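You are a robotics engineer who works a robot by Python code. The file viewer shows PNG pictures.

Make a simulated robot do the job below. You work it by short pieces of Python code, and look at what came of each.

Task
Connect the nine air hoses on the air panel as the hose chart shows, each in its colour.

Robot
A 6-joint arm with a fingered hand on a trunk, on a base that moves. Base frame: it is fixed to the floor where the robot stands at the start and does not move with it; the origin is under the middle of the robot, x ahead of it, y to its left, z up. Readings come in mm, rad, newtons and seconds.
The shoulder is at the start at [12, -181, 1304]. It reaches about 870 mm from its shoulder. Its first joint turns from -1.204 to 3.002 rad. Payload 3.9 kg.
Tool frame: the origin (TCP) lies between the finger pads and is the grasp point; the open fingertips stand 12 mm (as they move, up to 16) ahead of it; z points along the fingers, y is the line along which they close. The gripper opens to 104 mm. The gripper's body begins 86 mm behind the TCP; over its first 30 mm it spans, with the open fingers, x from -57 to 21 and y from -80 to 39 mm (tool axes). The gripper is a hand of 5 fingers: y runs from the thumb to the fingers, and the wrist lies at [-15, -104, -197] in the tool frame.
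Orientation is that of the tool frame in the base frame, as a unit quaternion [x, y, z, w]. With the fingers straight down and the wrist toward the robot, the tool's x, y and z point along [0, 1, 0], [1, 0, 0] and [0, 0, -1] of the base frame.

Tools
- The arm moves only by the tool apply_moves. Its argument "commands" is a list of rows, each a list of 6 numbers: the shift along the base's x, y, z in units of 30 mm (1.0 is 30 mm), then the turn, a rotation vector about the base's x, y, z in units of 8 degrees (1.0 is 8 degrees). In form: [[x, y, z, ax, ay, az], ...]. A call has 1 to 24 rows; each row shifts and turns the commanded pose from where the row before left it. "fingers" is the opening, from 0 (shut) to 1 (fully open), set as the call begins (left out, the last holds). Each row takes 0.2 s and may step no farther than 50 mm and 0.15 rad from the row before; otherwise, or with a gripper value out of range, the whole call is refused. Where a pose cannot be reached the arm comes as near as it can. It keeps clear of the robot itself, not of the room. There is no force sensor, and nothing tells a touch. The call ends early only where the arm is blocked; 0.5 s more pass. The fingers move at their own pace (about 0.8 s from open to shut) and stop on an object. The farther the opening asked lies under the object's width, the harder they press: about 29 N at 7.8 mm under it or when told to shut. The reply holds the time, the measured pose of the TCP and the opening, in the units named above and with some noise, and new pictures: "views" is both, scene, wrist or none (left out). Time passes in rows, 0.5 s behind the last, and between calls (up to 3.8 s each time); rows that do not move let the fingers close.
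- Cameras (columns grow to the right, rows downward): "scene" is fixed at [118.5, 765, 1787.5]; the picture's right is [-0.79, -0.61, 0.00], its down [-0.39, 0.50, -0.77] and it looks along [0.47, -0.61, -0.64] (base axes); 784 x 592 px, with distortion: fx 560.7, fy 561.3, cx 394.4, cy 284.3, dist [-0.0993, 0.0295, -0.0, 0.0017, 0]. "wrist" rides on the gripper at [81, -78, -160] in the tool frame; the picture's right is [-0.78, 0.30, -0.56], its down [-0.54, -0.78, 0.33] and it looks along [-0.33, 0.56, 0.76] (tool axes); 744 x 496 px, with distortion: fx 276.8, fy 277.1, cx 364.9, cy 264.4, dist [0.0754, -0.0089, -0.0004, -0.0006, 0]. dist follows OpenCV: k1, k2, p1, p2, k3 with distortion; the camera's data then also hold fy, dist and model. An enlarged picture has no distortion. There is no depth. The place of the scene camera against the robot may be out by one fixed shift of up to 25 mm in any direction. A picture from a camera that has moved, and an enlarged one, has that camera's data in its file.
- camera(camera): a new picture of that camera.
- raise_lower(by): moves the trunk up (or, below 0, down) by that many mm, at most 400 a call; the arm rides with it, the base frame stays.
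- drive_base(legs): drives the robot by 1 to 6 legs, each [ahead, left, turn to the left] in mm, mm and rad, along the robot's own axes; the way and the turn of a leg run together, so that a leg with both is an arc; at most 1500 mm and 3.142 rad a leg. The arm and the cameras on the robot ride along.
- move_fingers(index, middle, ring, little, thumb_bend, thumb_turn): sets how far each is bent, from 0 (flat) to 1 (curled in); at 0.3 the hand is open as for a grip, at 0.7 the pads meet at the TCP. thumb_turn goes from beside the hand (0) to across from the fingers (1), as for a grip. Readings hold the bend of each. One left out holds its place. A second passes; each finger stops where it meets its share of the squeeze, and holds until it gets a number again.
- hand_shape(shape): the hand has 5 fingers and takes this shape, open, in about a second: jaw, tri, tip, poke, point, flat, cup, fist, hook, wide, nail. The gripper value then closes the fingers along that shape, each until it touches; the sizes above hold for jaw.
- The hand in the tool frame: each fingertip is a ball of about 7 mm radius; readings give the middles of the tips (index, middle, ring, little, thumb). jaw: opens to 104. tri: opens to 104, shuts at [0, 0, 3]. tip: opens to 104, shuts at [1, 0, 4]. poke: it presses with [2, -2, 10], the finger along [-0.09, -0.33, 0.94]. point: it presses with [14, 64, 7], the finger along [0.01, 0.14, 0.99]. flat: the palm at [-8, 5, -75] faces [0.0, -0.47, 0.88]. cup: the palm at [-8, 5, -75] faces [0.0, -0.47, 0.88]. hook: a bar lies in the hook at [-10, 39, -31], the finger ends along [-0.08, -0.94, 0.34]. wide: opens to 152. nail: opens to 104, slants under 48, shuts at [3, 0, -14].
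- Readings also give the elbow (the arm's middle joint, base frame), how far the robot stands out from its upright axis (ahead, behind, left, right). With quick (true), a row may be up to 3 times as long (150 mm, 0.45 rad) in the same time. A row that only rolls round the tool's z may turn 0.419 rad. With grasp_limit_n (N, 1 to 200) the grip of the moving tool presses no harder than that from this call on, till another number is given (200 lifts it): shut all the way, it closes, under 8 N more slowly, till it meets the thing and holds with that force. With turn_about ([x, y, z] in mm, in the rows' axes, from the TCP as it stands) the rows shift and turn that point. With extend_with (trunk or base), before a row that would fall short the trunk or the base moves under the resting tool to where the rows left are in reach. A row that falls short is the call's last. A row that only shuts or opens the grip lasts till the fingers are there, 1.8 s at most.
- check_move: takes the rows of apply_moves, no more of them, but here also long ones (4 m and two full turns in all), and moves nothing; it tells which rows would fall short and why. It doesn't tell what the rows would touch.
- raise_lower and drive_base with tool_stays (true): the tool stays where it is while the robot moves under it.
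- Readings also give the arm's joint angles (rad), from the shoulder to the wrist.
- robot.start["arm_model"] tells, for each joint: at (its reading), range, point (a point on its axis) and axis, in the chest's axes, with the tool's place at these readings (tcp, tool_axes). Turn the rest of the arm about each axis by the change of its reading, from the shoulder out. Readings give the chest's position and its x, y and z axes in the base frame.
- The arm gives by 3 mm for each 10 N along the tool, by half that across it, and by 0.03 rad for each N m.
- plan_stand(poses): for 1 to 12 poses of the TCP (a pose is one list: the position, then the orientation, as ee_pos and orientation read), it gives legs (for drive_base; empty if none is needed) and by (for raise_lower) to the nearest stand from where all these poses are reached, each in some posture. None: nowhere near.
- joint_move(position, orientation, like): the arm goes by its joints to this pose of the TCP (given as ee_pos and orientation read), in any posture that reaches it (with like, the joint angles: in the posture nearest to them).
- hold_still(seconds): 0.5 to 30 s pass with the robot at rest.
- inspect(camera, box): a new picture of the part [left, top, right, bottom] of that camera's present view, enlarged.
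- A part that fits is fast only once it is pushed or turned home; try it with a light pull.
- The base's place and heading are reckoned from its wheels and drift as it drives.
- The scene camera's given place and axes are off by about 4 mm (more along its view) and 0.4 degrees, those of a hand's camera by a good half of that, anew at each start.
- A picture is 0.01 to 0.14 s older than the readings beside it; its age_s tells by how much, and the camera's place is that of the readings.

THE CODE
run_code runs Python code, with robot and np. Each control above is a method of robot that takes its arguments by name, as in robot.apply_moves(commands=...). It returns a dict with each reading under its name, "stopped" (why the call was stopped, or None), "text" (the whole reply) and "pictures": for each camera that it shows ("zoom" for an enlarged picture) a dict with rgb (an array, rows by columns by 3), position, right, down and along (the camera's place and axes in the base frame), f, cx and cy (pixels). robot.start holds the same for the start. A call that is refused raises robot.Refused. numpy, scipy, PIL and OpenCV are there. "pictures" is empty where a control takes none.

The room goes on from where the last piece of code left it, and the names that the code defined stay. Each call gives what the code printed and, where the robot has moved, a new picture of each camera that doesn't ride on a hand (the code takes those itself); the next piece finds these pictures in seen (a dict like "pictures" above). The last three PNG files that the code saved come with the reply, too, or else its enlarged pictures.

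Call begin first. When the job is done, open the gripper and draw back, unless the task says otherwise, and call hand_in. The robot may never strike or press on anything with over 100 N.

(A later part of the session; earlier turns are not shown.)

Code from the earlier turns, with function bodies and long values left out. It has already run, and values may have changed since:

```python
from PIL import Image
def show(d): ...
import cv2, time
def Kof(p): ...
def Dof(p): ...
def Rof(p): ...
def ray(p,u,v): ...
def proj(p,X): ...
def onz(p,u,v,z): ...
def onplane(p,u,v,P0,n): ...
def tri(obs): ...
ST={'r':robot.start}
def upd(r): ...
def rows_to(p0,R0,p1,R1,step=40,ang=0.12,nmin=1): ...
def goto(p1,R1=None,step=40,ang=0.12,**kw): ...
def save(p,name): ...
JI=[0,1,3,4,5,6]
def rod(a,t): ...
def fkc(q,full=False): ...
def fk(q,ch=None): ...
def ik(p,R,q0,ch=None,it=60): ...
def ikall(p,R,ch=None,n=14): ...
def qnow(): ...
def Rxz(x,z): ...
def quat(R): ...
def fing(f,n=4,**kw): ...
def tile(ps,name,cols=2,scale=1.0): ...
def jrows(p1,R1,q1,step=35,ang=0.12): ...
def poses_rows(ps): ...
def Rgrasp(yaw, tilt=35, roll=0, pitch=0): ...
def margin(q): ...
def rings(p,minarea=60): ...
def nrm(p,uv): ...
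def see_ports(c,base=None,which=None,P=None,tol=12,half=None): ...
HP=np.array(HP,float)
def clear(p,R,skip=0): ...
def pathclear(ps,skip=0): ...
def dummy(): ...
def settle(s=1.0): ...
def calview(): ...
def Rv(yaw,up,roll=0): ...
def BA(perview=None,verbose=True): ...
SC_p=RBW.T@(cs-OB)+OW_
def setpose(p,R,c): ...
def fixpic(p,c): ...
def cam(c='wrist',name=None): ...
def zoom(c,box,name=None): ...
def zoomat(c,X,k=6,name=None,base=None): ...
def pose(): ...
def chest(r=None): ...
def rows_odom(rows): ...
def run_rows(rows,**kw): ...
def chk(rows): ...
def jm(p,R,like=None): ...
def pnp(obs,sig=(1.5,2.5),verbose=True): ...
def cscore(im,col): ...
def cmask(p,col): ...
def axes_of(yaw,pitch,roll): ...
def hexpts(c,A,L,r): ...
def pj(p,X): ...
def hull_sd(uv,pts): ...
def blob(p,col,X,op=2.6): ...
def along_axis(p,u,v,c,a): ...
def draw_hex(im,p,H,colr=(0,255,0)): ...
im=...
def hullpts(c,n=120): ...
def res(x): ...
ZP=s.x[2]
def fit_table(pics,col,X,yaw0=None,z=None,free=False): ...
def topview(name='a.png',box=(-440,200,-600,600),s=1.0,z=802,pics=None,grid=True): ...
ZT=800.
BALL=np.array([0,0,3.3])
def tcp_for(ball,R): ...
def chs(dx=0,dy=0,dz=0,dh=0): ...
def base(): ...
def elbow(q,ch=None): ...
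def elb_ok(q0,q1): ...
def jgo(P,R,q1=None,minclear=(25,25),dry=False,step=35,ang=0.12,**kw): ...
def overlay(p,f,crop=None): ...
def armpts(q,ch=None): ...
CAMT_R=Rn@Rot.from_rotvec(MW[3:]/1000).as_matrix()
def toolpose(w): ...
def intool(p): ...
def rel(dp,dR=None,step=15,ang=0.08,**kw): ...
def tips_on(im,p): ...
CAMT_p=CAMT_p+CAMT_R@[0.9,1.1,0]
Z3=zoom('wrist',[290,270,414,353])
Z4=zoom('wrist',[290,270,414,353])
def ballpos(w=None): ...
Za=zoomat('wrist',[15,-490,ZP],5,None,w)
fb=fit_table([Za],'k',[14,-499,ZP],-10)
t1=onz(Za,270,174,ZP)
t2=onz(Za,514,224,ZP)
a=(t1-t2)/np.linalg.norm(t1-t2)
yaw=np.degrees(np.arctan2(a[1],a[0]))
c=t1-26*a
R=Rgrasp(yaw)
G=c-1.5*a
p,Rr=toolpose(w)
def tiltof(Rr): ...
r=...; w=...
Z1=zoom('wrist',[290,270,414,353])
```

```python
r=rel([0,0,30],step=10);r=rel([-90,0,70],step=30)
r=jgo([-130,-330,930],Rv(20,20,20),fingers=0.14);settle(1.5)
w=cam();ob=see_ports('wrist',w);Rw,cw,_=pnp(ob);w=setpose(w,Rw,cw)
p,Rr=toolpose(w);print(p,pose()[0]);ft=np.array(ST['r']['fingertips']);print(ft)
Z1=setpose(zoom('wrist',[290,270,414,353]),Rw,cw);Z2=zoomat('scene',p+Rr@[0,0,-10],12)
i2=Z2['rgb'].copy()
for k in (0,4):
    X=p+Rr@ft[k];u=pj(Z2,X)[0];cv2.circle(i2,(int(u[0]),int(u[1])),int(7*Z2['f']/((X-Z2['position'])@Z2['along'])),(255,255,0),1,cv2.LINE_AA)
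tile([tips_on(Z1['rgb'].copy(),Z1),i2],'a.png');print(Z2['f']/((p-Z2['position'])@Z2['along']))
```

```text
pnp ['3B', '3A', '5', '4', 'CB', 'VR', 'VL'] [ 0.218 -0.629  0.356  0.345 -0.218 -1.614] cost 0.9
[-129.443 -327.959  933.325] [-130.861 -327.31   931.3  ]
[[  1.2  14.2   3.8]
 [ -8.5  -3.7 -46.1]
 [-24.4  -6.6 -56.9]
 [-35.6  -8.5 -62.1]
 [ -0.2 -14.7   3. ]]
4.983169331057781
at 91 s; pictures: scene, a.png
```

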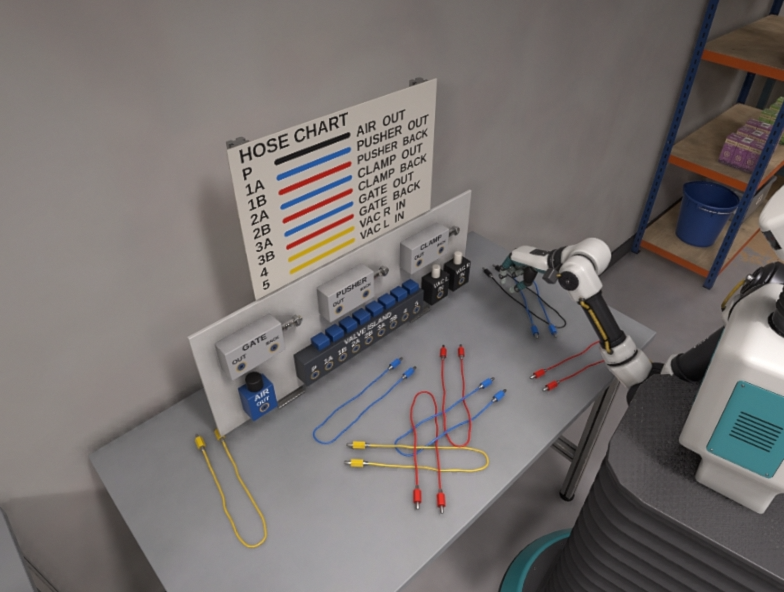

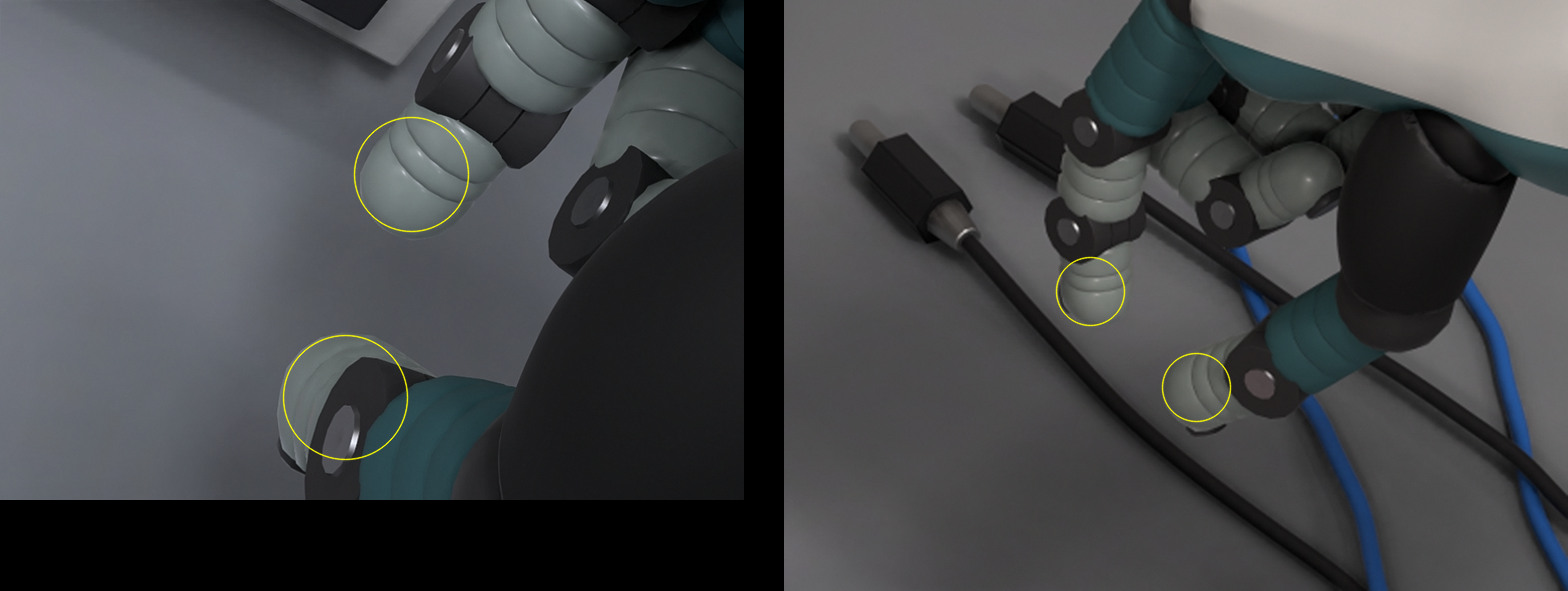

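```python
R=Rgrasp(yaw)
r=jgo(tcp_for([-50,-495,890],R),R,minclear=(25,0),fingers=0.24)
def meanball():
    a,b=ballpos();return (a+b)/2
G=c-1.0*a;G[2]=825
settle(0.5);w=cam();p,Rr=toolpose(w);r=rel(G-meanball(),R@Rr.T);settle(0.5)
G[2]=809.5;r=rel(G-meanball(),step=5);settle(0.5);print(ballpos(),ST['r']['fingertips'])
BOX=[290,270,414,353]
Z=[zoom('wrist',BOX)]
r=fing(0,3,grasp_limit_n=5);print(r['width'],r['fingertips'][0],r['fingertips'][4]);Z.append(zoom('wrist',BOX))
r=rel([0,0,8],step=4);print(r['width'],r['fingertips'][0],r['fingertips'][4]);Z.append(zoom('wrist',BOX))
r=rel([0,0,12],step=4);print(r['width'],r['fingertips'][0],r['fingertips'][4]);Z.append(zoom('wrist',BOX))
tile(Z,'a.png',2,0.8)
```

```text
(array([  12.099, -499.201,  811.288]), array([  10.989, -499.603,  810.591])) [[0.3, 19.9, 3.3], [-8.5, -3.7, -46.1], [-24.4, -6.6, -56.9], [-35.6, -8.5, -62.1], [0.4, -19.8, 3.2]]
11.9 [1.7, 12.7, 4.2] [1.6, -13.7, 3.2]
8.5 [-0.2, 12.9, 5.3] [1.6, -13.7, 3.2]
8.0 [-0.2, 12.9, 5.3] [1.6, -13.7, 3.2]
at 102 s; pictures: scene, a.png
```

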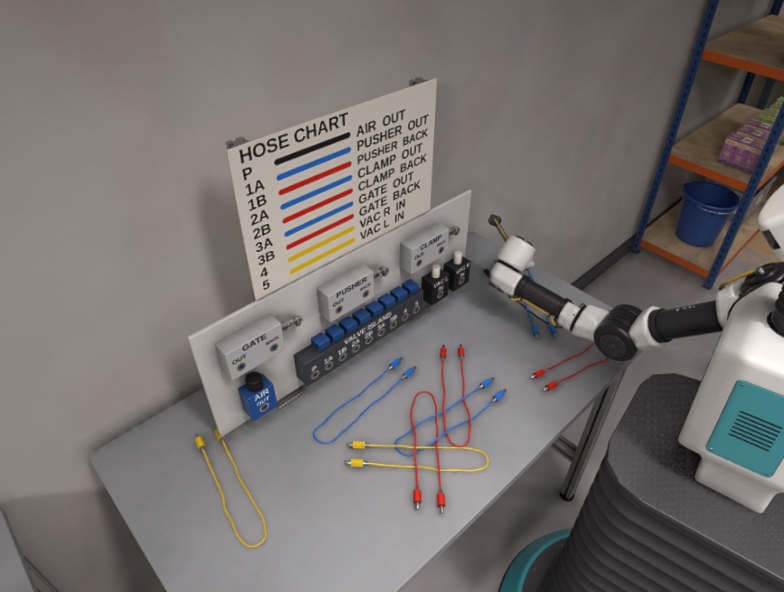

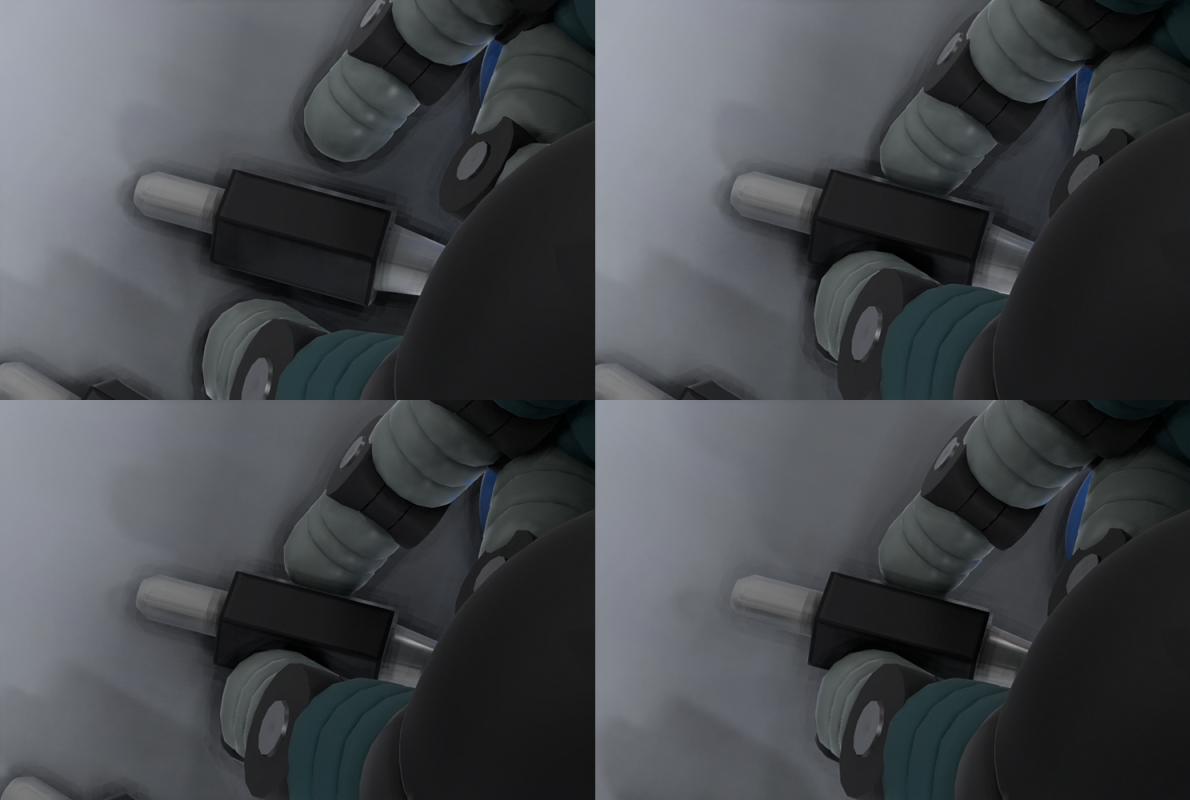

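```python
Z=[]
r=rel([-70,0,70],step=15);print(r['width']);Z.append(zoom('wrist',BOX))
r=rel([-60,20,110],step=20);print(r['width']);Z.append(zoom('wrist',BOX))
Z.append(cam());Z.append(zoom('scene',[440,200,660,365]))
tile(Z,'a.png',2,0.8);print(qnow(),elbow(qnow()))
```

```text
8.0
9.9
[ 0.642  0.075  0.     1.838 -0.744 -1.88   1.569] [-433.49  -350.52   930.244]
at 106 s; pictures: scene, a.png
```

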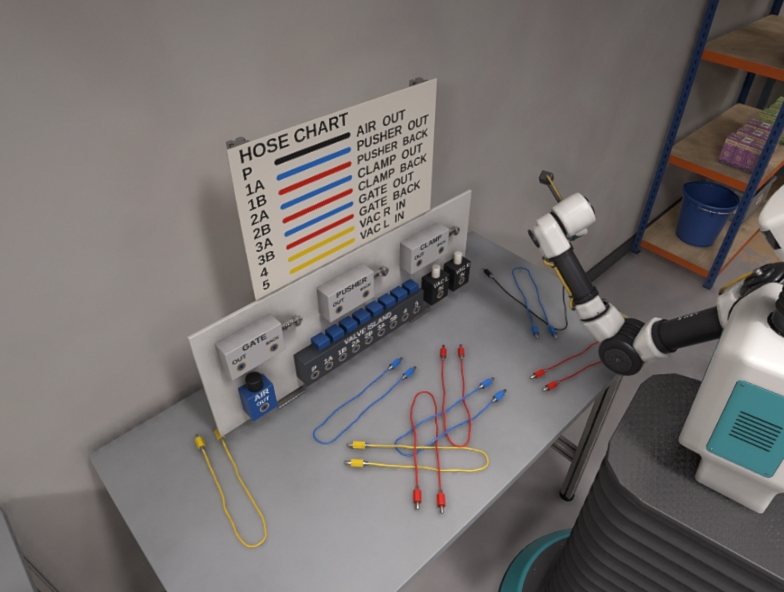

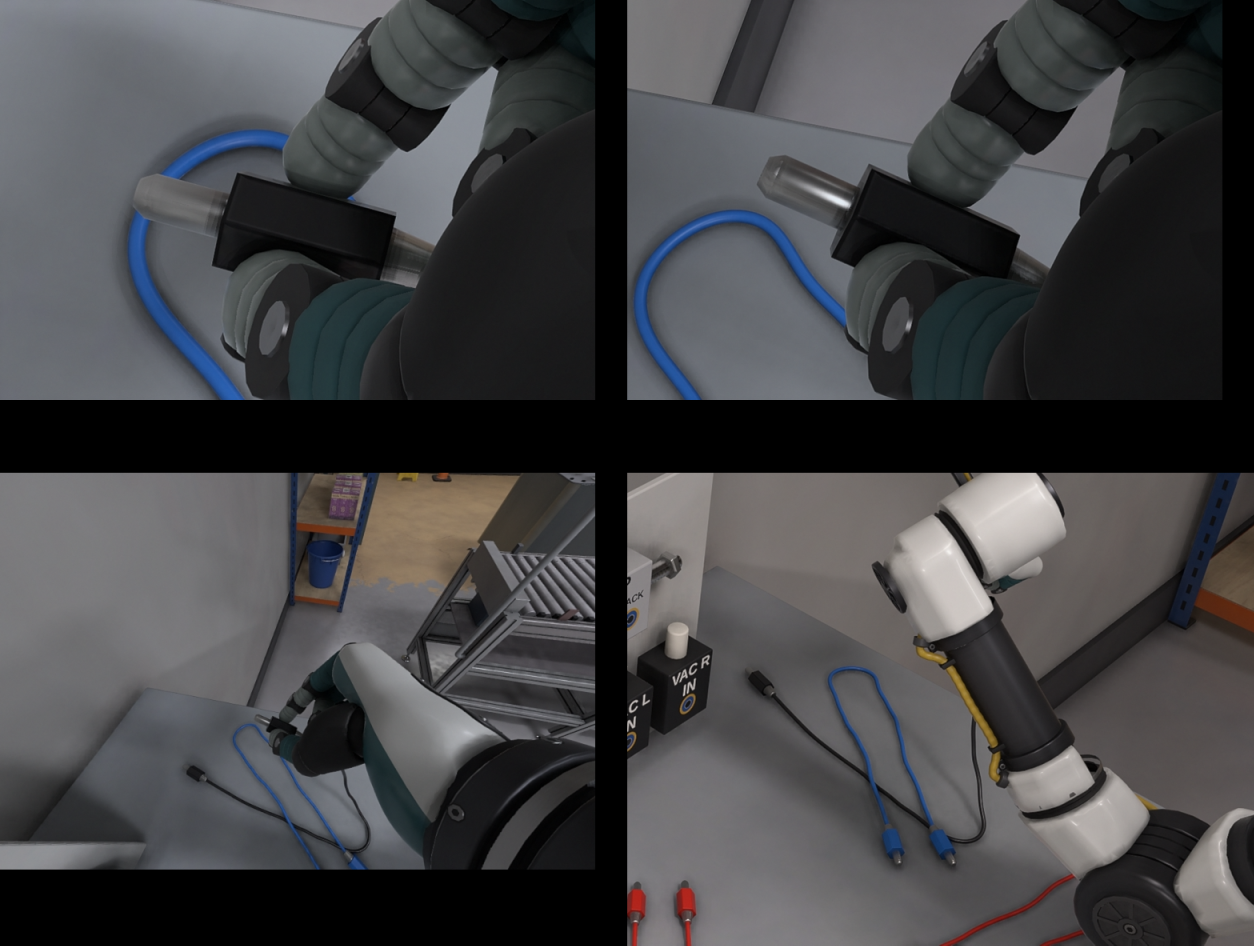

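```python
R=Rgrasp(10)
r=jgo(tcp_for([-90,-300,860],R),R,step=25)
r=rel([0,0,-35],step=8);settle(0.5);print(ballpos())
Z=[zoom('wrist',BOX)]
for F in (8,12,18):
    r=fing(0,3,grasp_limit_n=F);settle(1);r=ST['r'];print(F,r['width'],r['fingertips'][0],r['fingertips'][4],r['bend']);Z.append(zoom('wrist',BOX))
tile(Z,'a.png',2,0.8)
```

```text
would fall short: row 7, 8, 9, 10 (row 7: the arm would meet the robot's body; short by 9.0 mm and 0.017 rad; another posture of the arm reaches the last pose; with extend_with the robot looks for a place from which the rows are in reach) q [ 0.429 -0.334  0.     1.538 -0.991 -1.344  1.743]
(array([-117.647, -480.428,  975.378]), array([-119.425, -479.202,  974.588]))
8 0.0 [2.8, 2.0, 3.7] [-1.3, -8.3, 3.7] [0.69, 0.93, 0.95, 0.96, 0.7, 1.0]
12 0.0 [2.8, 2.0, 3.7] [-1.3, -8.3, 3.7] [0.69, 0.93, 0.95, 0.96, 0.7, 1.0]
18 0.0 [2.8, 2.0, 3.7] [-1.3, -8.3, 3.7] [0.69, 0.93, 0.95, 0.96, 0.7, 1.0]
at 116 s; pictures: scene, a.png
```

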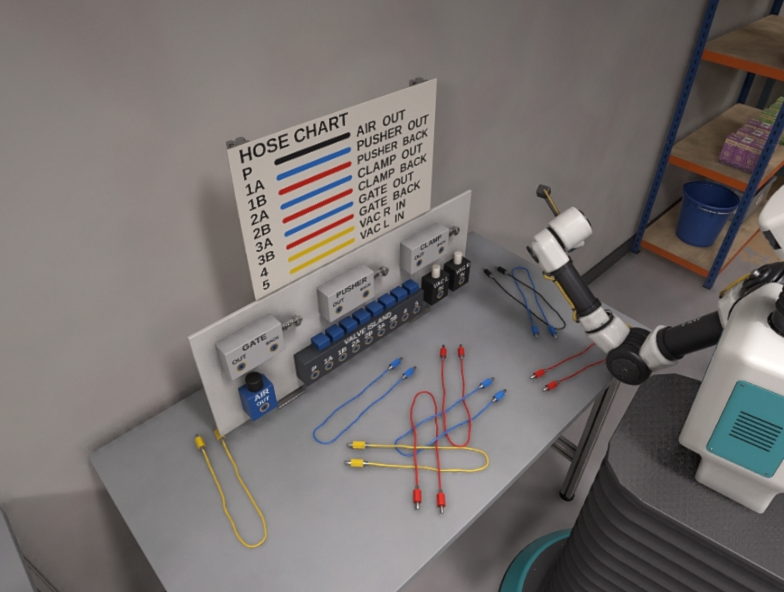

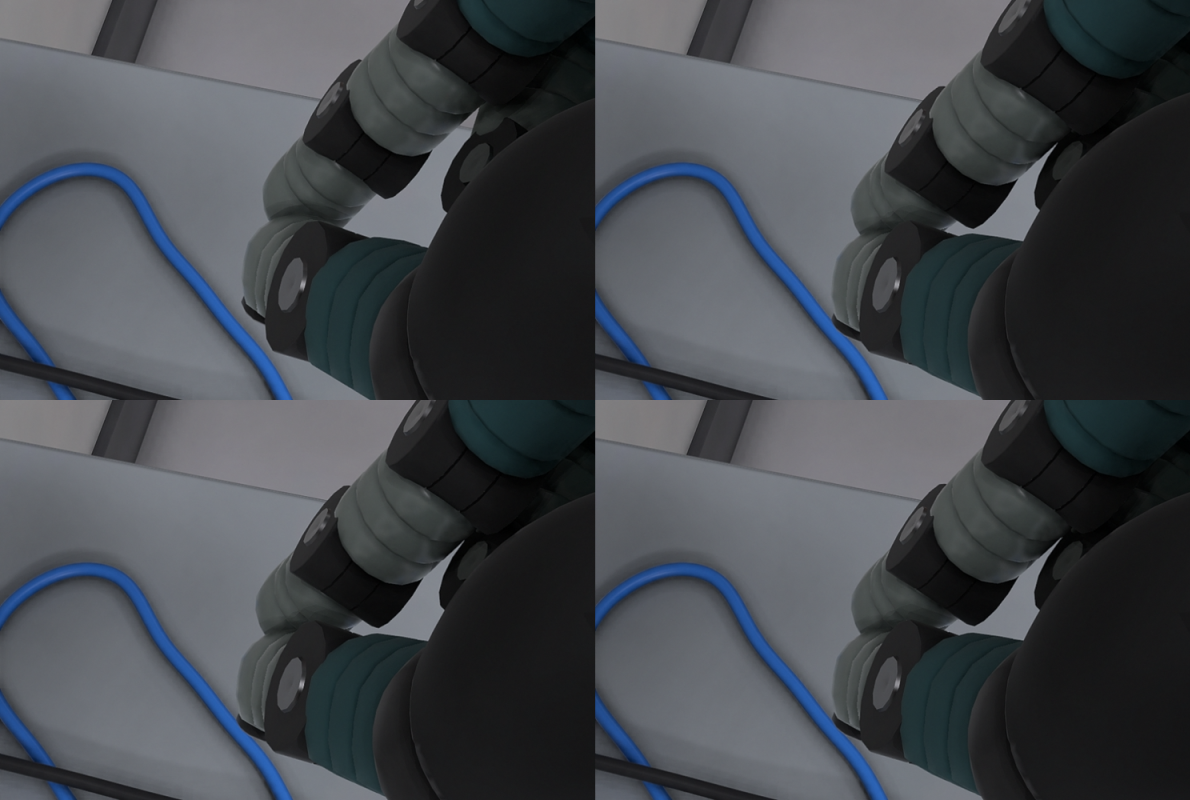

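```python
class Fail(Exception): pass
_jgo=jgo
def jgo(*a,**k):
    r=_jgo(*a,**k)
    if r is None and not k.get('dry'): raise Fail('jgo')
    if r is not None and r.get('stopped'): raise Fail('stopped')
    return r
r=fing(0.24,3)
R=Rgrasp(-10)
r=jgo(tcp_for([-45,-490,880],R),R,minclear=(25,0));settle(0.5)
w=cam('wrist','b.png');Za=zoomat('wrist',[15,-490,ZP],5,'a.png',w)
```

```text
at 121 s; pictures: scene, b.png, a.png
```

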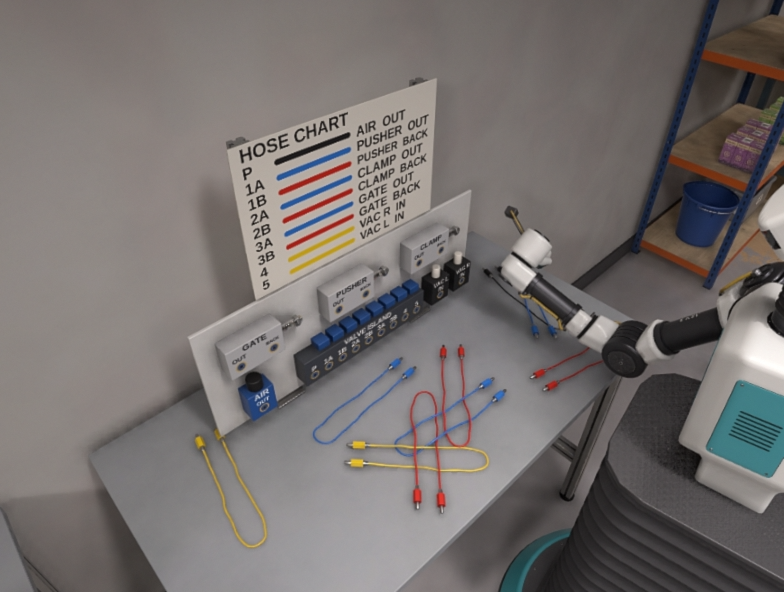

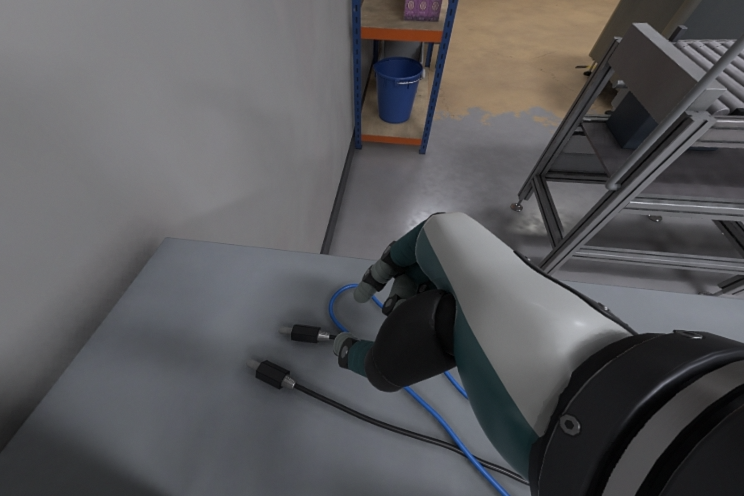

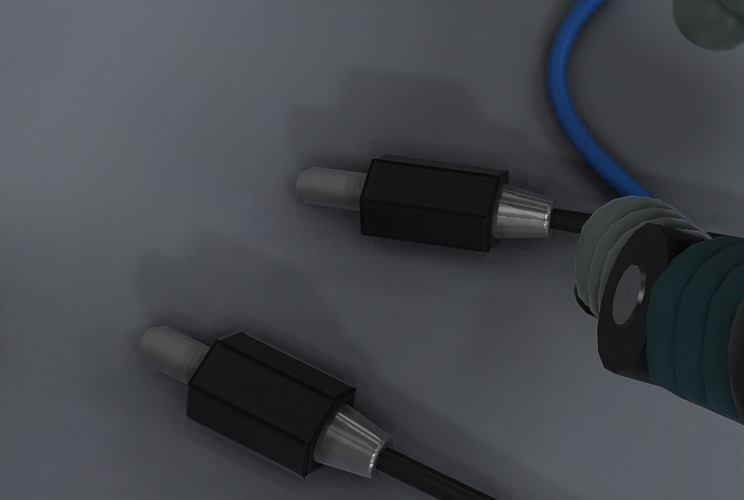

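```python
t1=onz(Za,296,185,ZP);t2=onz(Za,552,217,ZP);a=(t1-t2)/np.linalg.norm(t1-t2);yaw=np.degrees(np.arctan2(a[1],a[0]));c=t1-26*a;print(c,yaw,np.linalg.norm(t1-t2))
def ftw():
    p,Rr=pose();return np.array(ST['r']['fingertips'])[[0,4]]
R=Rgrasp(yaw,33,12);print(R[:,1])
lat=np.array([a[1],-a[0],0])
G=c-1.0*a+1.3*lat;G[2]=826
p,Rr=toolpose(cam());r=rel(G-meanball(),R@Rr.T);settle(0.5)
G[2]=813;r=rel(G-meanball(),step=5);r=fing(0.18,2)
for k in range(4):
    print(*ballpos(),ftw().ravel());r=rel([0,0,-1.2])
print(*ballpos(),ftw().ravel())
Z=[zoom('wrist',BOX)]
r=fing(0,3,grasp_limit_n=5);print(r['width'],ftw().ravel());Z.append(zoom('wrist',BOX))
r=rel([0,0,8],step=4);print(r['width'],ftw().ravel());Z.append(zoom('wrist',BOX))
for F in (10,16,24):
    r=fing(0,3,grasp_limit_n=F);r=settle(1.5);print(F,r['width'],ftw().ravel());Z.append(zoom('wrist',BOX))
tile(Z,'a.png',3,0.7)
```

```text
[   5.867 -500.716  806.523] 0.25086747135508786 48.626100611024206
[ 0.004 -0.978 -0.208]
[   6.235 -501.41   813.879] [   4.287 -500.527  812.39 ] [  0.   15.8   4.   -0.1 -17.4   3.2]
[   6.26  -503.219  813.317] [   5.284 -501.684  812.29 ] [  0.   15.8   4.   -0.1 -17.4   3.2]
[   6.145 -503.271  813.152] [   5.209 -501.812  812.193] [  1.   16.4   4.1  -0.1 -17.4   3.2]
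[   6.085 -503.255  812.357] [   5.361 -502.093  811.796] [ -0.5  15.9   4.   -0.1 -17.4   3.2]
[   5.725 -502.699  813.59 ] [   5.145 -502.64   811.795] [ -0.5  15.9   4.   -0.1 -17.4   3.2]
7.2 [  0.6  10.4   4.1   0.5 -13.3   2.6]
6.8 [  0.6   7.1   2.9  -0.3 -10.3   1.7]
10 2.0 [ 2.3  5.7  2.7  0.9 -5.9  2.3]
16 2.2 [ 2.3  5.7  2.7  0.9 -5.9  2.3]
24 2.2 [ 2.3  5.7  2.7  0.9 -5.9  2.3]
at 137 s; pictures: scene, a.png
```

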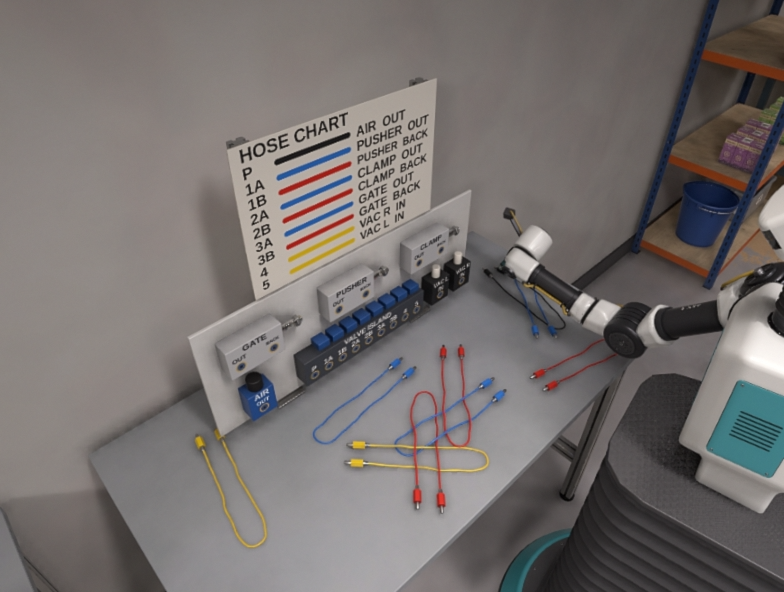

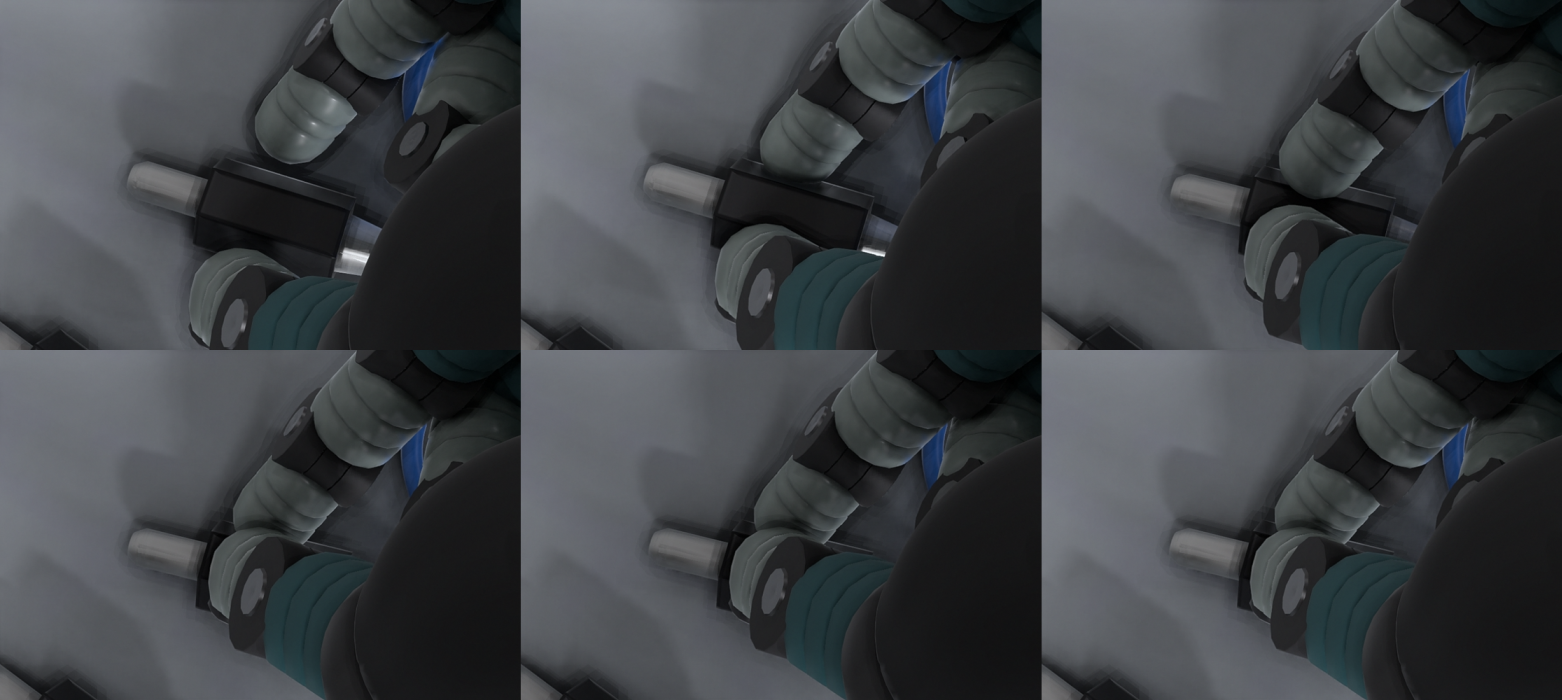

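```python
r=fing(0.24,3);r=rel([0,0,30],step=10);r=rel([-80,0,60],step=30)
P=np.array([-150,-400,960.]);d=SC_p-P;d/=np.linalg.norm(d)
R=Rxz([0,0,1],[0,0,1]) if False else None
zz=np.array([0.75,0,-0.66]);zz-=d*(zz@d);zz/=np.linalg.norm(zz);R=Rxz(d,zz);print(R)
r=jgo(P,R);settle(1)
def sideview():
    w=cam();p,Rr=toolpose(w);Z=zoomat('scene',p+Rr@[0,0,-12],12)
    s=9;ys,zs=np.meshgrid(np.arange(-45,45,1/s),np.arange(-45,20,1/s));X=p+np.stack([0*ys,ys,zs],-1).reshape(-1,3)@Rr.T
    u=pj(Z,X).reshape(*ys.shape,2).astype(np.float32);im=cv2.remap(Z['rgb'],u[...,0],u[...,1],cv2.INTER_CUBIC)
    im=np.clip(im.astype(float)*1.4,0,255).astype(np.uint8)
    for y in range(-40,41,10):
        for z in range(-40,20,10): cv2.circle(im,((y+45)*s,(z+45)*s),2,(255,0,0),-1)
    for t in ftw(): cv2.circle(im,(int((t[1]+45)*s),int((t[2]+45)*s)),7*s,(255,255,0),1,cv2.LINE_AA)
    return im
r=fing(0.13,3);i1=sideview()
r=upd(robot.hand_shape(shape='nail'));r=fing(0.25,3);i2=sideview();print(ftw());r=fing(0.13,3);i3=sideview();print(ftw());r=fing(0.55,3);i4=sideview();print(ftw())
tile([i1,i2,i3,i4],'a.png',2,0.85)
```

```text
[[-0.392  0.639  0.662]
 [ 0.703 -0.256  0.663]
 [ 0.593  0.726 -0.349]]
[[  2.1  19.4 -13.7]
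 [  1.9 -20.9 -15.2]]
[[  3.3  14.3 -13. ]
 [  2.5 -14.2 -15.1]]
[[ -0.8  35.2  -7.2]
 [ -0.3 -37.2  -7.6]]
at 164 s; pictures: scene, a.png
```

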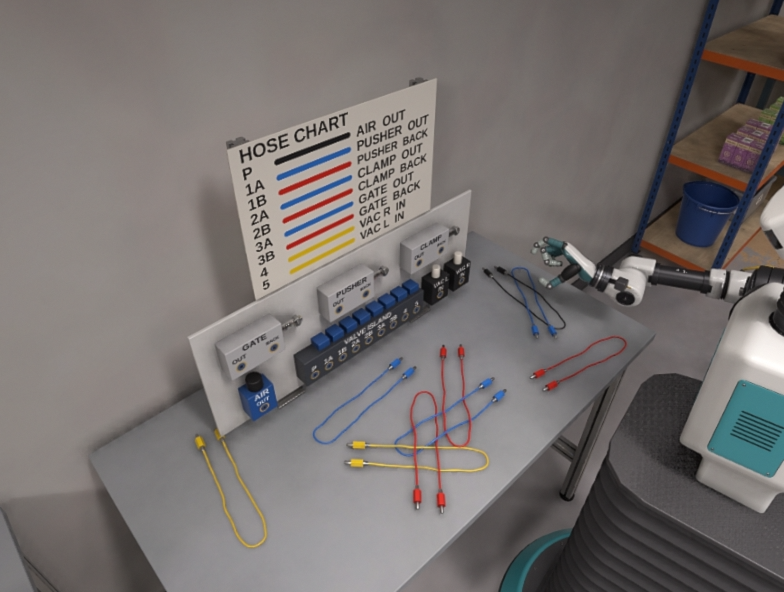

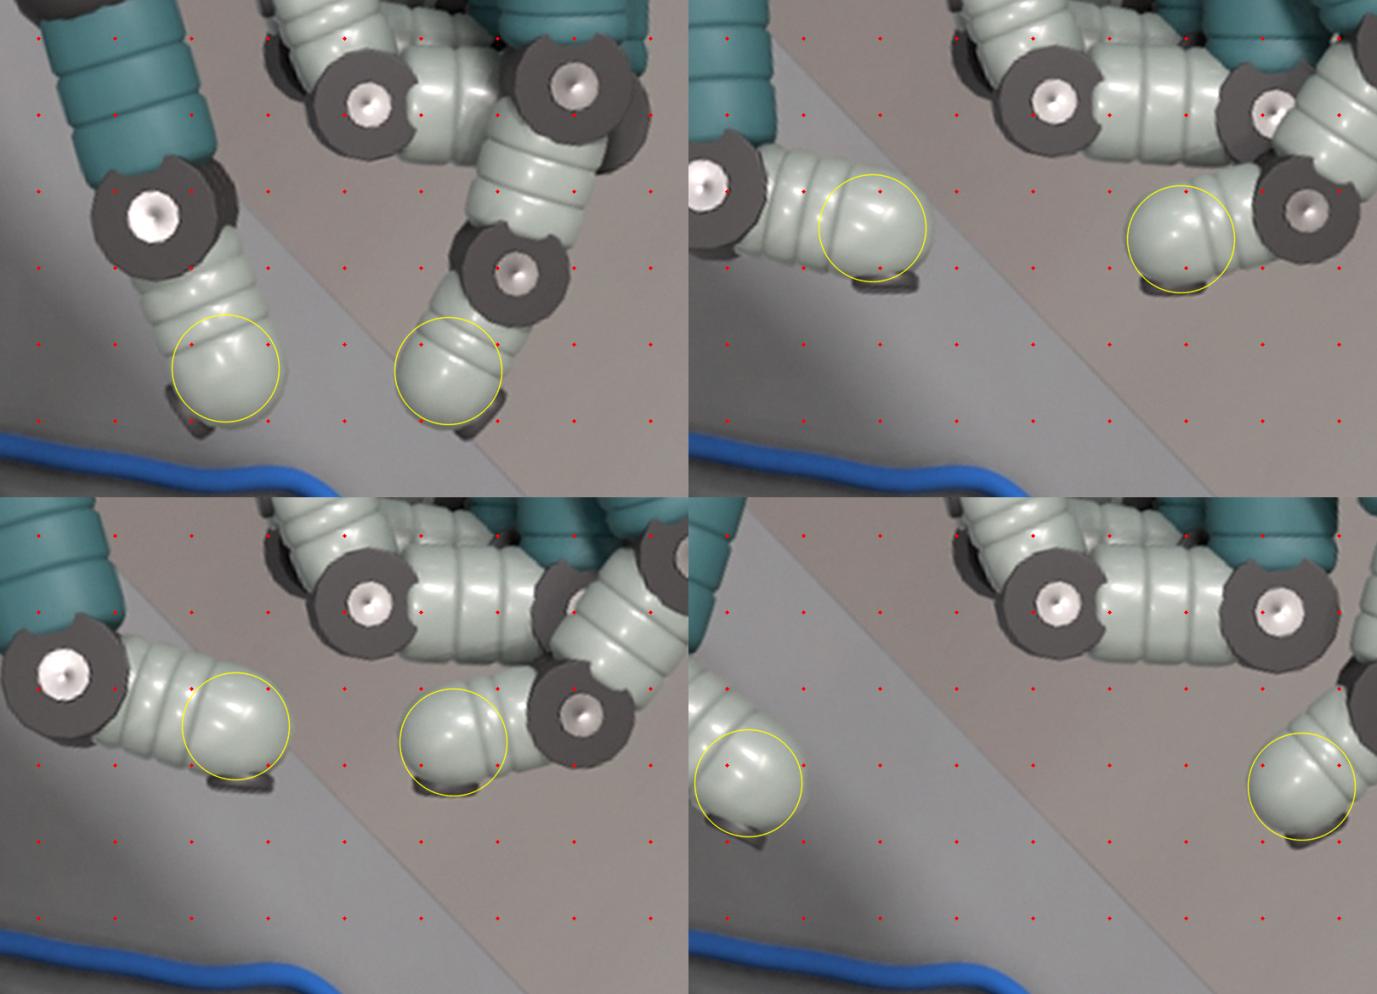

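```python
def Rrev(yaw,tilt=56,roll=0):
    ya=np.radians(yaw);t=np.radians(tilt)
    a=np.array([np.cos(ya),np.sin(ya),0]);up=np.array([0,0,1.])
    R=Rxz(-a*np.cos(t)-up*np.sin(t),a*np.sin(t)-up*np.cos(t))
    return rod(a,np.radians(roll))@R
def housing(q,ch=None):
    pt,ax=armpts(q,ch);w,a=pt[4],ax[4];rad=45*np.sqrt(np.maximum(1-a**2,0))
    lo=np.minimum(w-105*a,w+45*a)-rad;hi=np.maximum(w-105*a,w+45*a)+rad
    return lo[2]-ZT,-hi[0]
def ik2(p,R,ch=None):
    out=[]
    for q0 in ([0.5,0.3,0,1.3,0,-1,0],[0.5,0.3,0,1.3,0,1,0],[0.5,0.3,0,1.3,1.6,-1,-2],[0.5,0.3,0,1.3,-1.6,1,2],[0.5,0.3,0,1.3,-1.6,-1,2],[0.5,0.3,0,1.3,1.6,1,-2],[0.5,0.3,0,1.3,1.6,-1,1],[0.5,0.3,0,1.3,-1.6,1,-1]):
        q,ok=ik(p,R,np.array(q0,float),ch,it=35)
        if ok and q[1]<1.6 and not any(np.abs(q-o).max()<0.05 for o in out): out.append(q)
    return out
b0=base()[0];print(b0)
for dz in (110,30):
  ch=chs(0,0,dz,-9)
  for P in [(-150,-450),(-300,-450),(-150,-300)]:
    print('dz',dz,'P',P)
    for yaw in (-150,-120,-90,-60,-30,0,30,60,90):
        R=Rrev(yaw);s=ik2(tcp_for([*P,808],R),R,ch)
        print('  ',yaw,' | '.join('%s h%3.0f e%4.0f'%(q[JI].round(1),housing(q,ch)[0],elbow(q,ch)[2]) for q in s))
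```

```text
[-696.221 -185.571    0.   ]
dz 110 P (-150, -450)
   -150 
   -120 [ 0.8 -0.2  0.1 -1.3 -1.3  1. ] h 25 e1092 | [ 0.7 -0.1  0.8  1.9  1.4 -2.7] h 72 e1060
   -90 [ 0.3 -0.2  1.  -1.4 -0.9  0.4] h 19 e 996
   -60 [ 0.1 -0.1  1.3 -0.9 -0.4 -0.3] h 26 e 975
   -30 [ 0.   0.1  1.6  0.5 -0.5 -1.6] h 75 e 973 | [ 0.1  0.3  1.3 -2.   0.4  1. ] h 26 e 988
   0 [ 0.2  0.4  1.5  1.3 -0.9 -2.3] h 70 e1002 | [ 0.2  0.4  1.1 -1.5  0.9  0.3] h 19 e1005
   30 [ 0.5  0.4  1.   1.5 -1.5 -2.8] h 72 e1048 | [ 0.6  0.4  0.4 -1.6  1.5 -0.2] h 23 e1062
   60 
   90 
dz 110 P (-300, -450)
   -150 [ 0.5 -0.2  0.8 -1.2 -1.8  0.9] h 23 e1019 | [ 0.4 -0.1  1.2  1.9  1.9 -2.6] h 72 e1007
   -120 [ 0.2 -0.3  1.2 -1.4 -1.4  0.6] h 19 e 987 | [ 0.1 -0.2  1.6  1.8  1.4 -3. ] h 72 e 981
   -90 [-0.1 -0.3  1.5 -1.4 -0.8  0.3] h 19 e 983
   -60 [-0.3 -0.1  1.7 -1.  -0.4 -0.3] h 26 e 988
   -30 [-0.4  0.2  2.   0.5 -0.4 -1.5] h 76 e 998 | [-0.4  0.4  1.7 -1.8  0.2  1. ] h 24 e1019
   0 [-0.4  0.6  1.9  1.5 -0.6 -2.3] h 70 e1049 | [-0.3  0.6  1.5 -1.2  0.7  0.2] h 19 e1030
   30 [-0.1  0.7  1.6  1.8 -1.2 -2.7] h 72 e1049 | [-0.   0.6  1.2 -1.3  1.3  0. ] h 20 e1028
   60 [ 0.4  0.5  0.7 -1.7  1.9 -0.3] h 29 e1041
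   90 
dz 110 P (-150, -300)
   -150 
   -120 
   -90 
   -60 [ 0.1 -0.4  1.2 -1.5 -0.5  0.1] h 19 e 997
   -30 [ 0.1 -0.3  1.6  0.1 -0.5 -1.6] h 74 e 987 | [ 0.1 -0.   1.4 -2.6  0.4  1.4] h 42 e 971
   0 [ 0.1 -0.   1.6  0.9 -0.9 -2.2] h 69 e 973 | [ 0.2  0.1  1.2 -1.9  0.8  0.5] h 19 e 978
   30 [ 0.4  0.2  1.3  1.2 -1.4 -2.6] h 72 e1000 | [ 0.4  0.2  0.9 -1.7  1.3  0.1] h 19 e1010
   60 
   90 
dz 30 P (-150, -450)
   -150 
   -120 [ 0.7 -0.2  0.7 -1.3 -1.4  0.6] h 19 e 972 | [ 0.6 -0.2  1.2  1.9  1.5 -3. ] h 71 e 959
   -90 [ 0.3 -0.2  1.3 -1.3 -1.   0.1] h 20 e 918
   -60 [ 0.1 -0.2  1.6 -0.6 -0.7 -0.7] h 47 e 898
   -30 [ 0.   0.1  1.9  0.4 -0.8 -1.4] h 79 e 893 | [ 0.1  0.5  1.6 -2.3  0.5  1.6] h 57 e 926
   0 [ 0.1  0.5  1.8  1.2 -0.9 -2. ] h 69 e 933 | [ 0.2  0.5  1.3 -1.5  0.9  0.6] h 19 e 940
   30 [ 0.4  0.5  1.3  1.6 -1.5 -2.5] h 72 e 968 | [ 0.5  0.5  0.8 -1.5  1.5  0.2] h 19 e 972
   60 
   90 
dz 30 P (-300, -450)
   -150 [ 0.5 -0.2  1.1 -1.3 -1.9  0.7] h 19 e 934 | [ 0.4 -0.2  1.5  1.8  2.  -2.9] h 72 e 925
   -120 [ 0.1 -0.3  1.5 -1.4 -1.4  0.3] h 19 e 913
   -90 [-0.1 -0.4  1.8 -1.3 -0.9 -0. ] h 21 e 915
   -60 [-0.3 -0.3  2.1 -0.6 -0.6 -0.9] h 59 e 917
   -30 [-0.4  0.2  2.2  0.3 -0.6 -1.3] h 82 e 925
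   0 [-0.5  0.9  2.2  1.4 -0.4 -1.9] h 70 e1028 | [-0.4  0.8  1.8 -1.2  0.5  0.5] h 19 e1001
   30 [-0.2  1.   1.9  2.  -1.1 -2.6] h 72 e1029 | [-0.1  0.8  1.5 -1.2  1.2  0.2] h 19 e 983
   60 [ 0.2  0.7  1.5  1.8 -1.8 -2.8] h 72 e 977 | [ 0.3  0.6  1.  -1.5  1.9 -0.1] h 21 e 969
   90 
dz 30 P (-150, -300)
   -150 
   -120 
   -90 
   -60 
   -30 [ 0.1 -0.4  1.8  0.  -0.7 -1.6] h 74 e 917 | [ 0.1  0.   1.7 -2.8  0.7  1.6] h 59 e 891
   0 [ 0.1 -0.   1.9  0.7 -1.1 -2. ] h 69 e 894 | [ 0.2  0.2  1.5 -2.   0.9  0.9] h 22 e 902
   30 [ 0.4  0.2  1.6  1.2 -1.4 -2.3] h 70 e 919 | [ 0.4  0.3  1.2 -1.8  1.4  0.4] h 19 e 929
   60 [ 0.7  0.2  1.   1.3 -1.9 -2.8] h 72 e 983 | [ 0.8  0.3  0.5 -2.   1.8 -0.1] h 22 e1002
   90
at 164 s; pictures: none, as the robot has not moved
```

```python
r=upd(robot.hand_shape(shape='tip'));r=fing(0.24,3)
R=Rrev(0,56);P=tcp_for([-45,-480,880],R);s=ik2(P,R);print(s,qnow())
q1=[q for q in s if q[5]<0][0]
r=jgo(P,R,q1);settle(1)
w=cam('wrist','b.png');p,Rr=toolpose(w)
Z=zoomat('scene',w['position'],10);im=Z['rgb'].copy()
u=pj(Z,w['position'])[0];cv2.circle(im,(int(u[0]),int(u[1])),4,(255,0,0),-1)
print(Z['f']/((w['position']-Z['position'])@Z['along']),w['position'])
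Za=zoomat('wrist',[15,-490,ZP],5,None,w);tile([im,Za],'a.png')
```

```text
[array([ 0.314,  0.783,  0.   ,  1.634,  1.406, -0.913, -1.846]), array([ 0.368,  0.76 ,  0.   ,  1.187, -1.452,  0.938,  0.783])] [-0.192  1.033  0.     1.777 -2.33  -0.316 -2.313]
clear [58.239 24.838] elbow 971.9361567187364 q [ 0.314  0.783  0.     1.634  1.406 -0.913 -1.846] 40 NOT MOVED
Traceback (most recent call last):
  File "code42", line 5, in <module>
    r=jgo(P,R,q1);settle(1)
  File "code38", line 6, in jgo
    if r is None and not k.get('dry'): raise Fail('jgo')
                                       ^^^^^^^^^^^^^^^^^
Fail: jgo
at 167 s; pictures: scene
```

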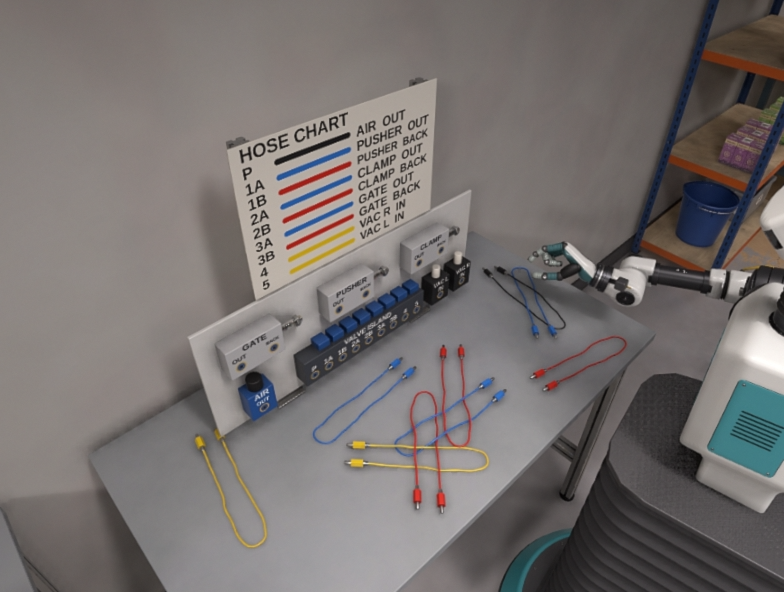

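```python
def clear(p,R,skip=0):
    X=p+HP[skip:]@R.T;m=np.abs(X[:,1])<400
    return (X[:,2].min()-ZT, min(-X[m,0].max() if m.any() else 999,190-X[:,0].max()))
def elb_ok(q0,q1):
    Q=[q0+(q1-q0)*s for s in np.linspace(0,1,16)];E=np.array([elbow(q) for q in Q]);H=np.array([housing(q) for q in Q]).min(0)
    if H[0]<30 or H[1]<25: print('housing',H);return 0
    return min([e[2] if e[0]>-520 else 2000 for e in E])
R=Rrev(0,56);P=tcp_for([-150,-450,930],R);q1,ok=ik(P,R,q1)
r=jgo(P,R,q1)
r=jgo(tcp_for([-45,-480,880],R),R);settle(1)
w=cam('wrist','b.png');p,Rr=toolpose(w)
Z=zoomat('scene',w['position'],10);im=Z['rgb'].copy()
u=pj(Z,w['position'])[0];cv2.circle(im,(int(u[0]),int(u[1])),4,(255,0,0),-1)
print(Z['f']/((w['position']-Z['position'])@Z['along']),w['position'])
Za=zoomat('wrist',[15,-490,ZP],5,None,w);tile([im,Za],'a.png')
```

```text
3.815035120849409 [-222.416 -557.348  905.362]
at 179 s; pictures: scene, b.png, a.png
```

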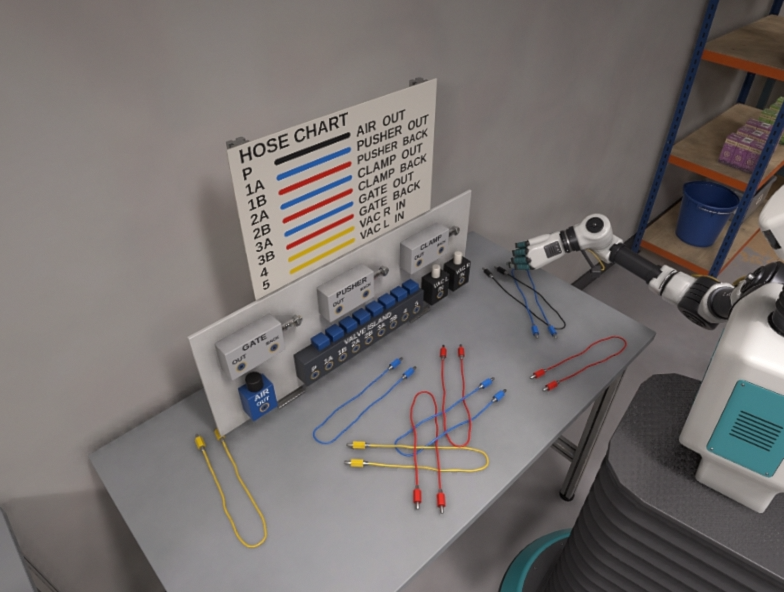

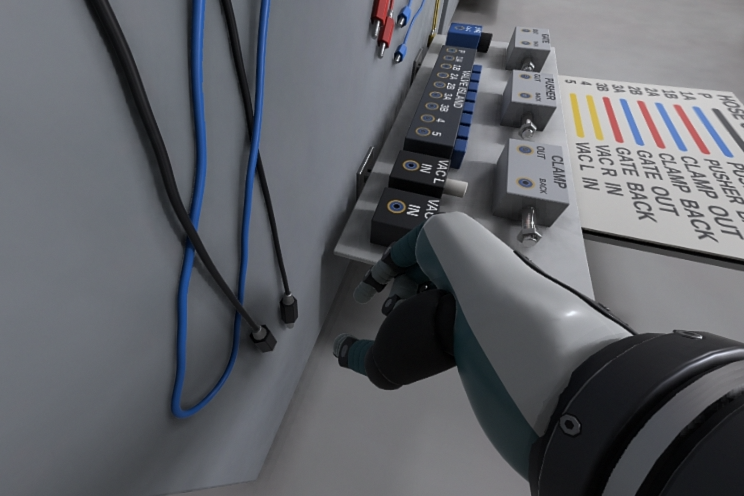

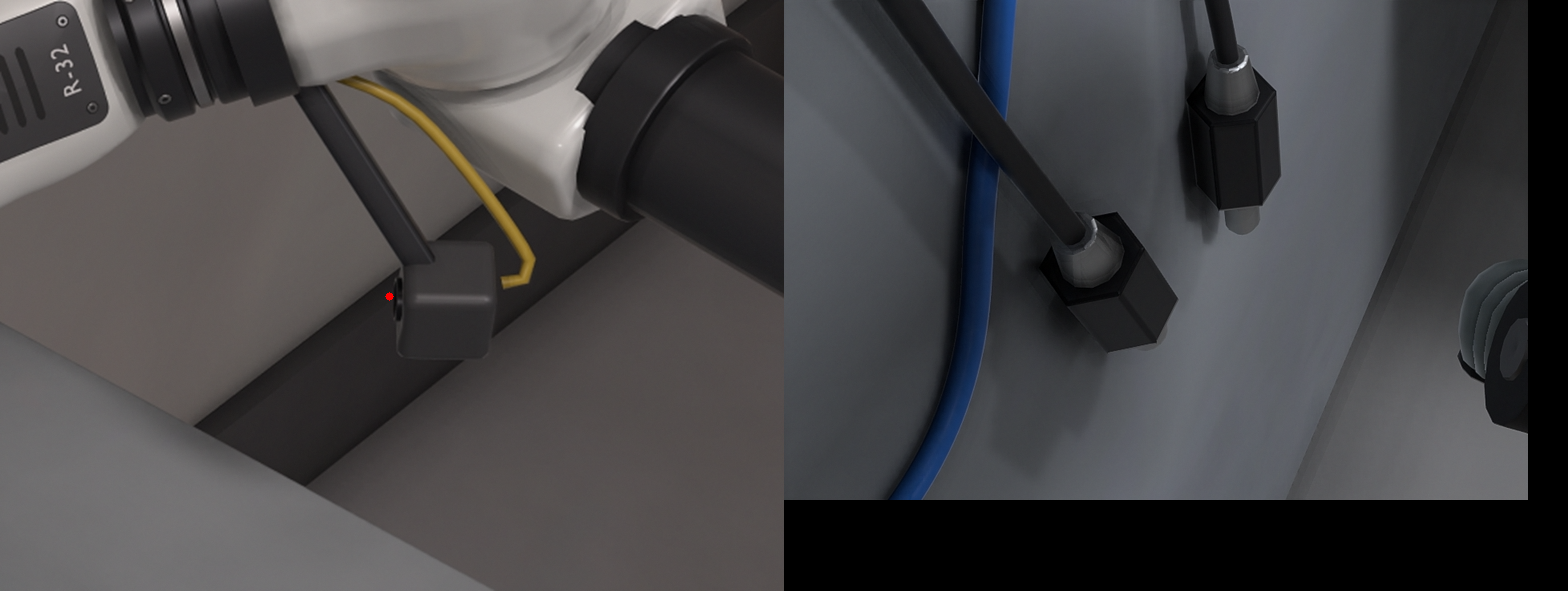

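```python
HP=np.array([[0,0,10],[0,25,10],[0,-25,10],[24,45,-50],[24,-55,-50],[-38,40,-29],[-53,35,-40],[-58,30,-80],[24,40,-80],[-58,-68,-129],[24,-68,-129],[-58,10,-129],[24,10,-129],[0,-60,-40]]
 +[CAMT_p+CAMT_R@[i*12.5,j*12.5,k] for i in(-1,1) for j in (-1,1) for k in (0,-28)]
 +[np.array([-15,-104,-197])+np.array(s)*55 for s in [(1,0,0),(-1,0,0),(0,1,0),(0,-1,0),(0,0,1),(0,0,-1)]],float)
ob=see_ports('wrist',w);Rw,cw,_=pnp(ob);Za=setpose(Za,Rw,cw)
Zb=zoomat('scene',[5,-500,ZP],12,'a.png')
print(onz(Za,1082-784,228,ZP))
```

```text
pnp ['2B', '2A', '1B', '1A', 'P', '5', '4', '3B', '3A', 'PB', 'PO', 'CB', 'CO', 'VR', 'VL'] [ 0.521  0.25  -0.498  1.413  1.517 -1.606] cost 2.9
[ -14.224 -498.296  806.523]
at 179 s; pictures: a.png
```

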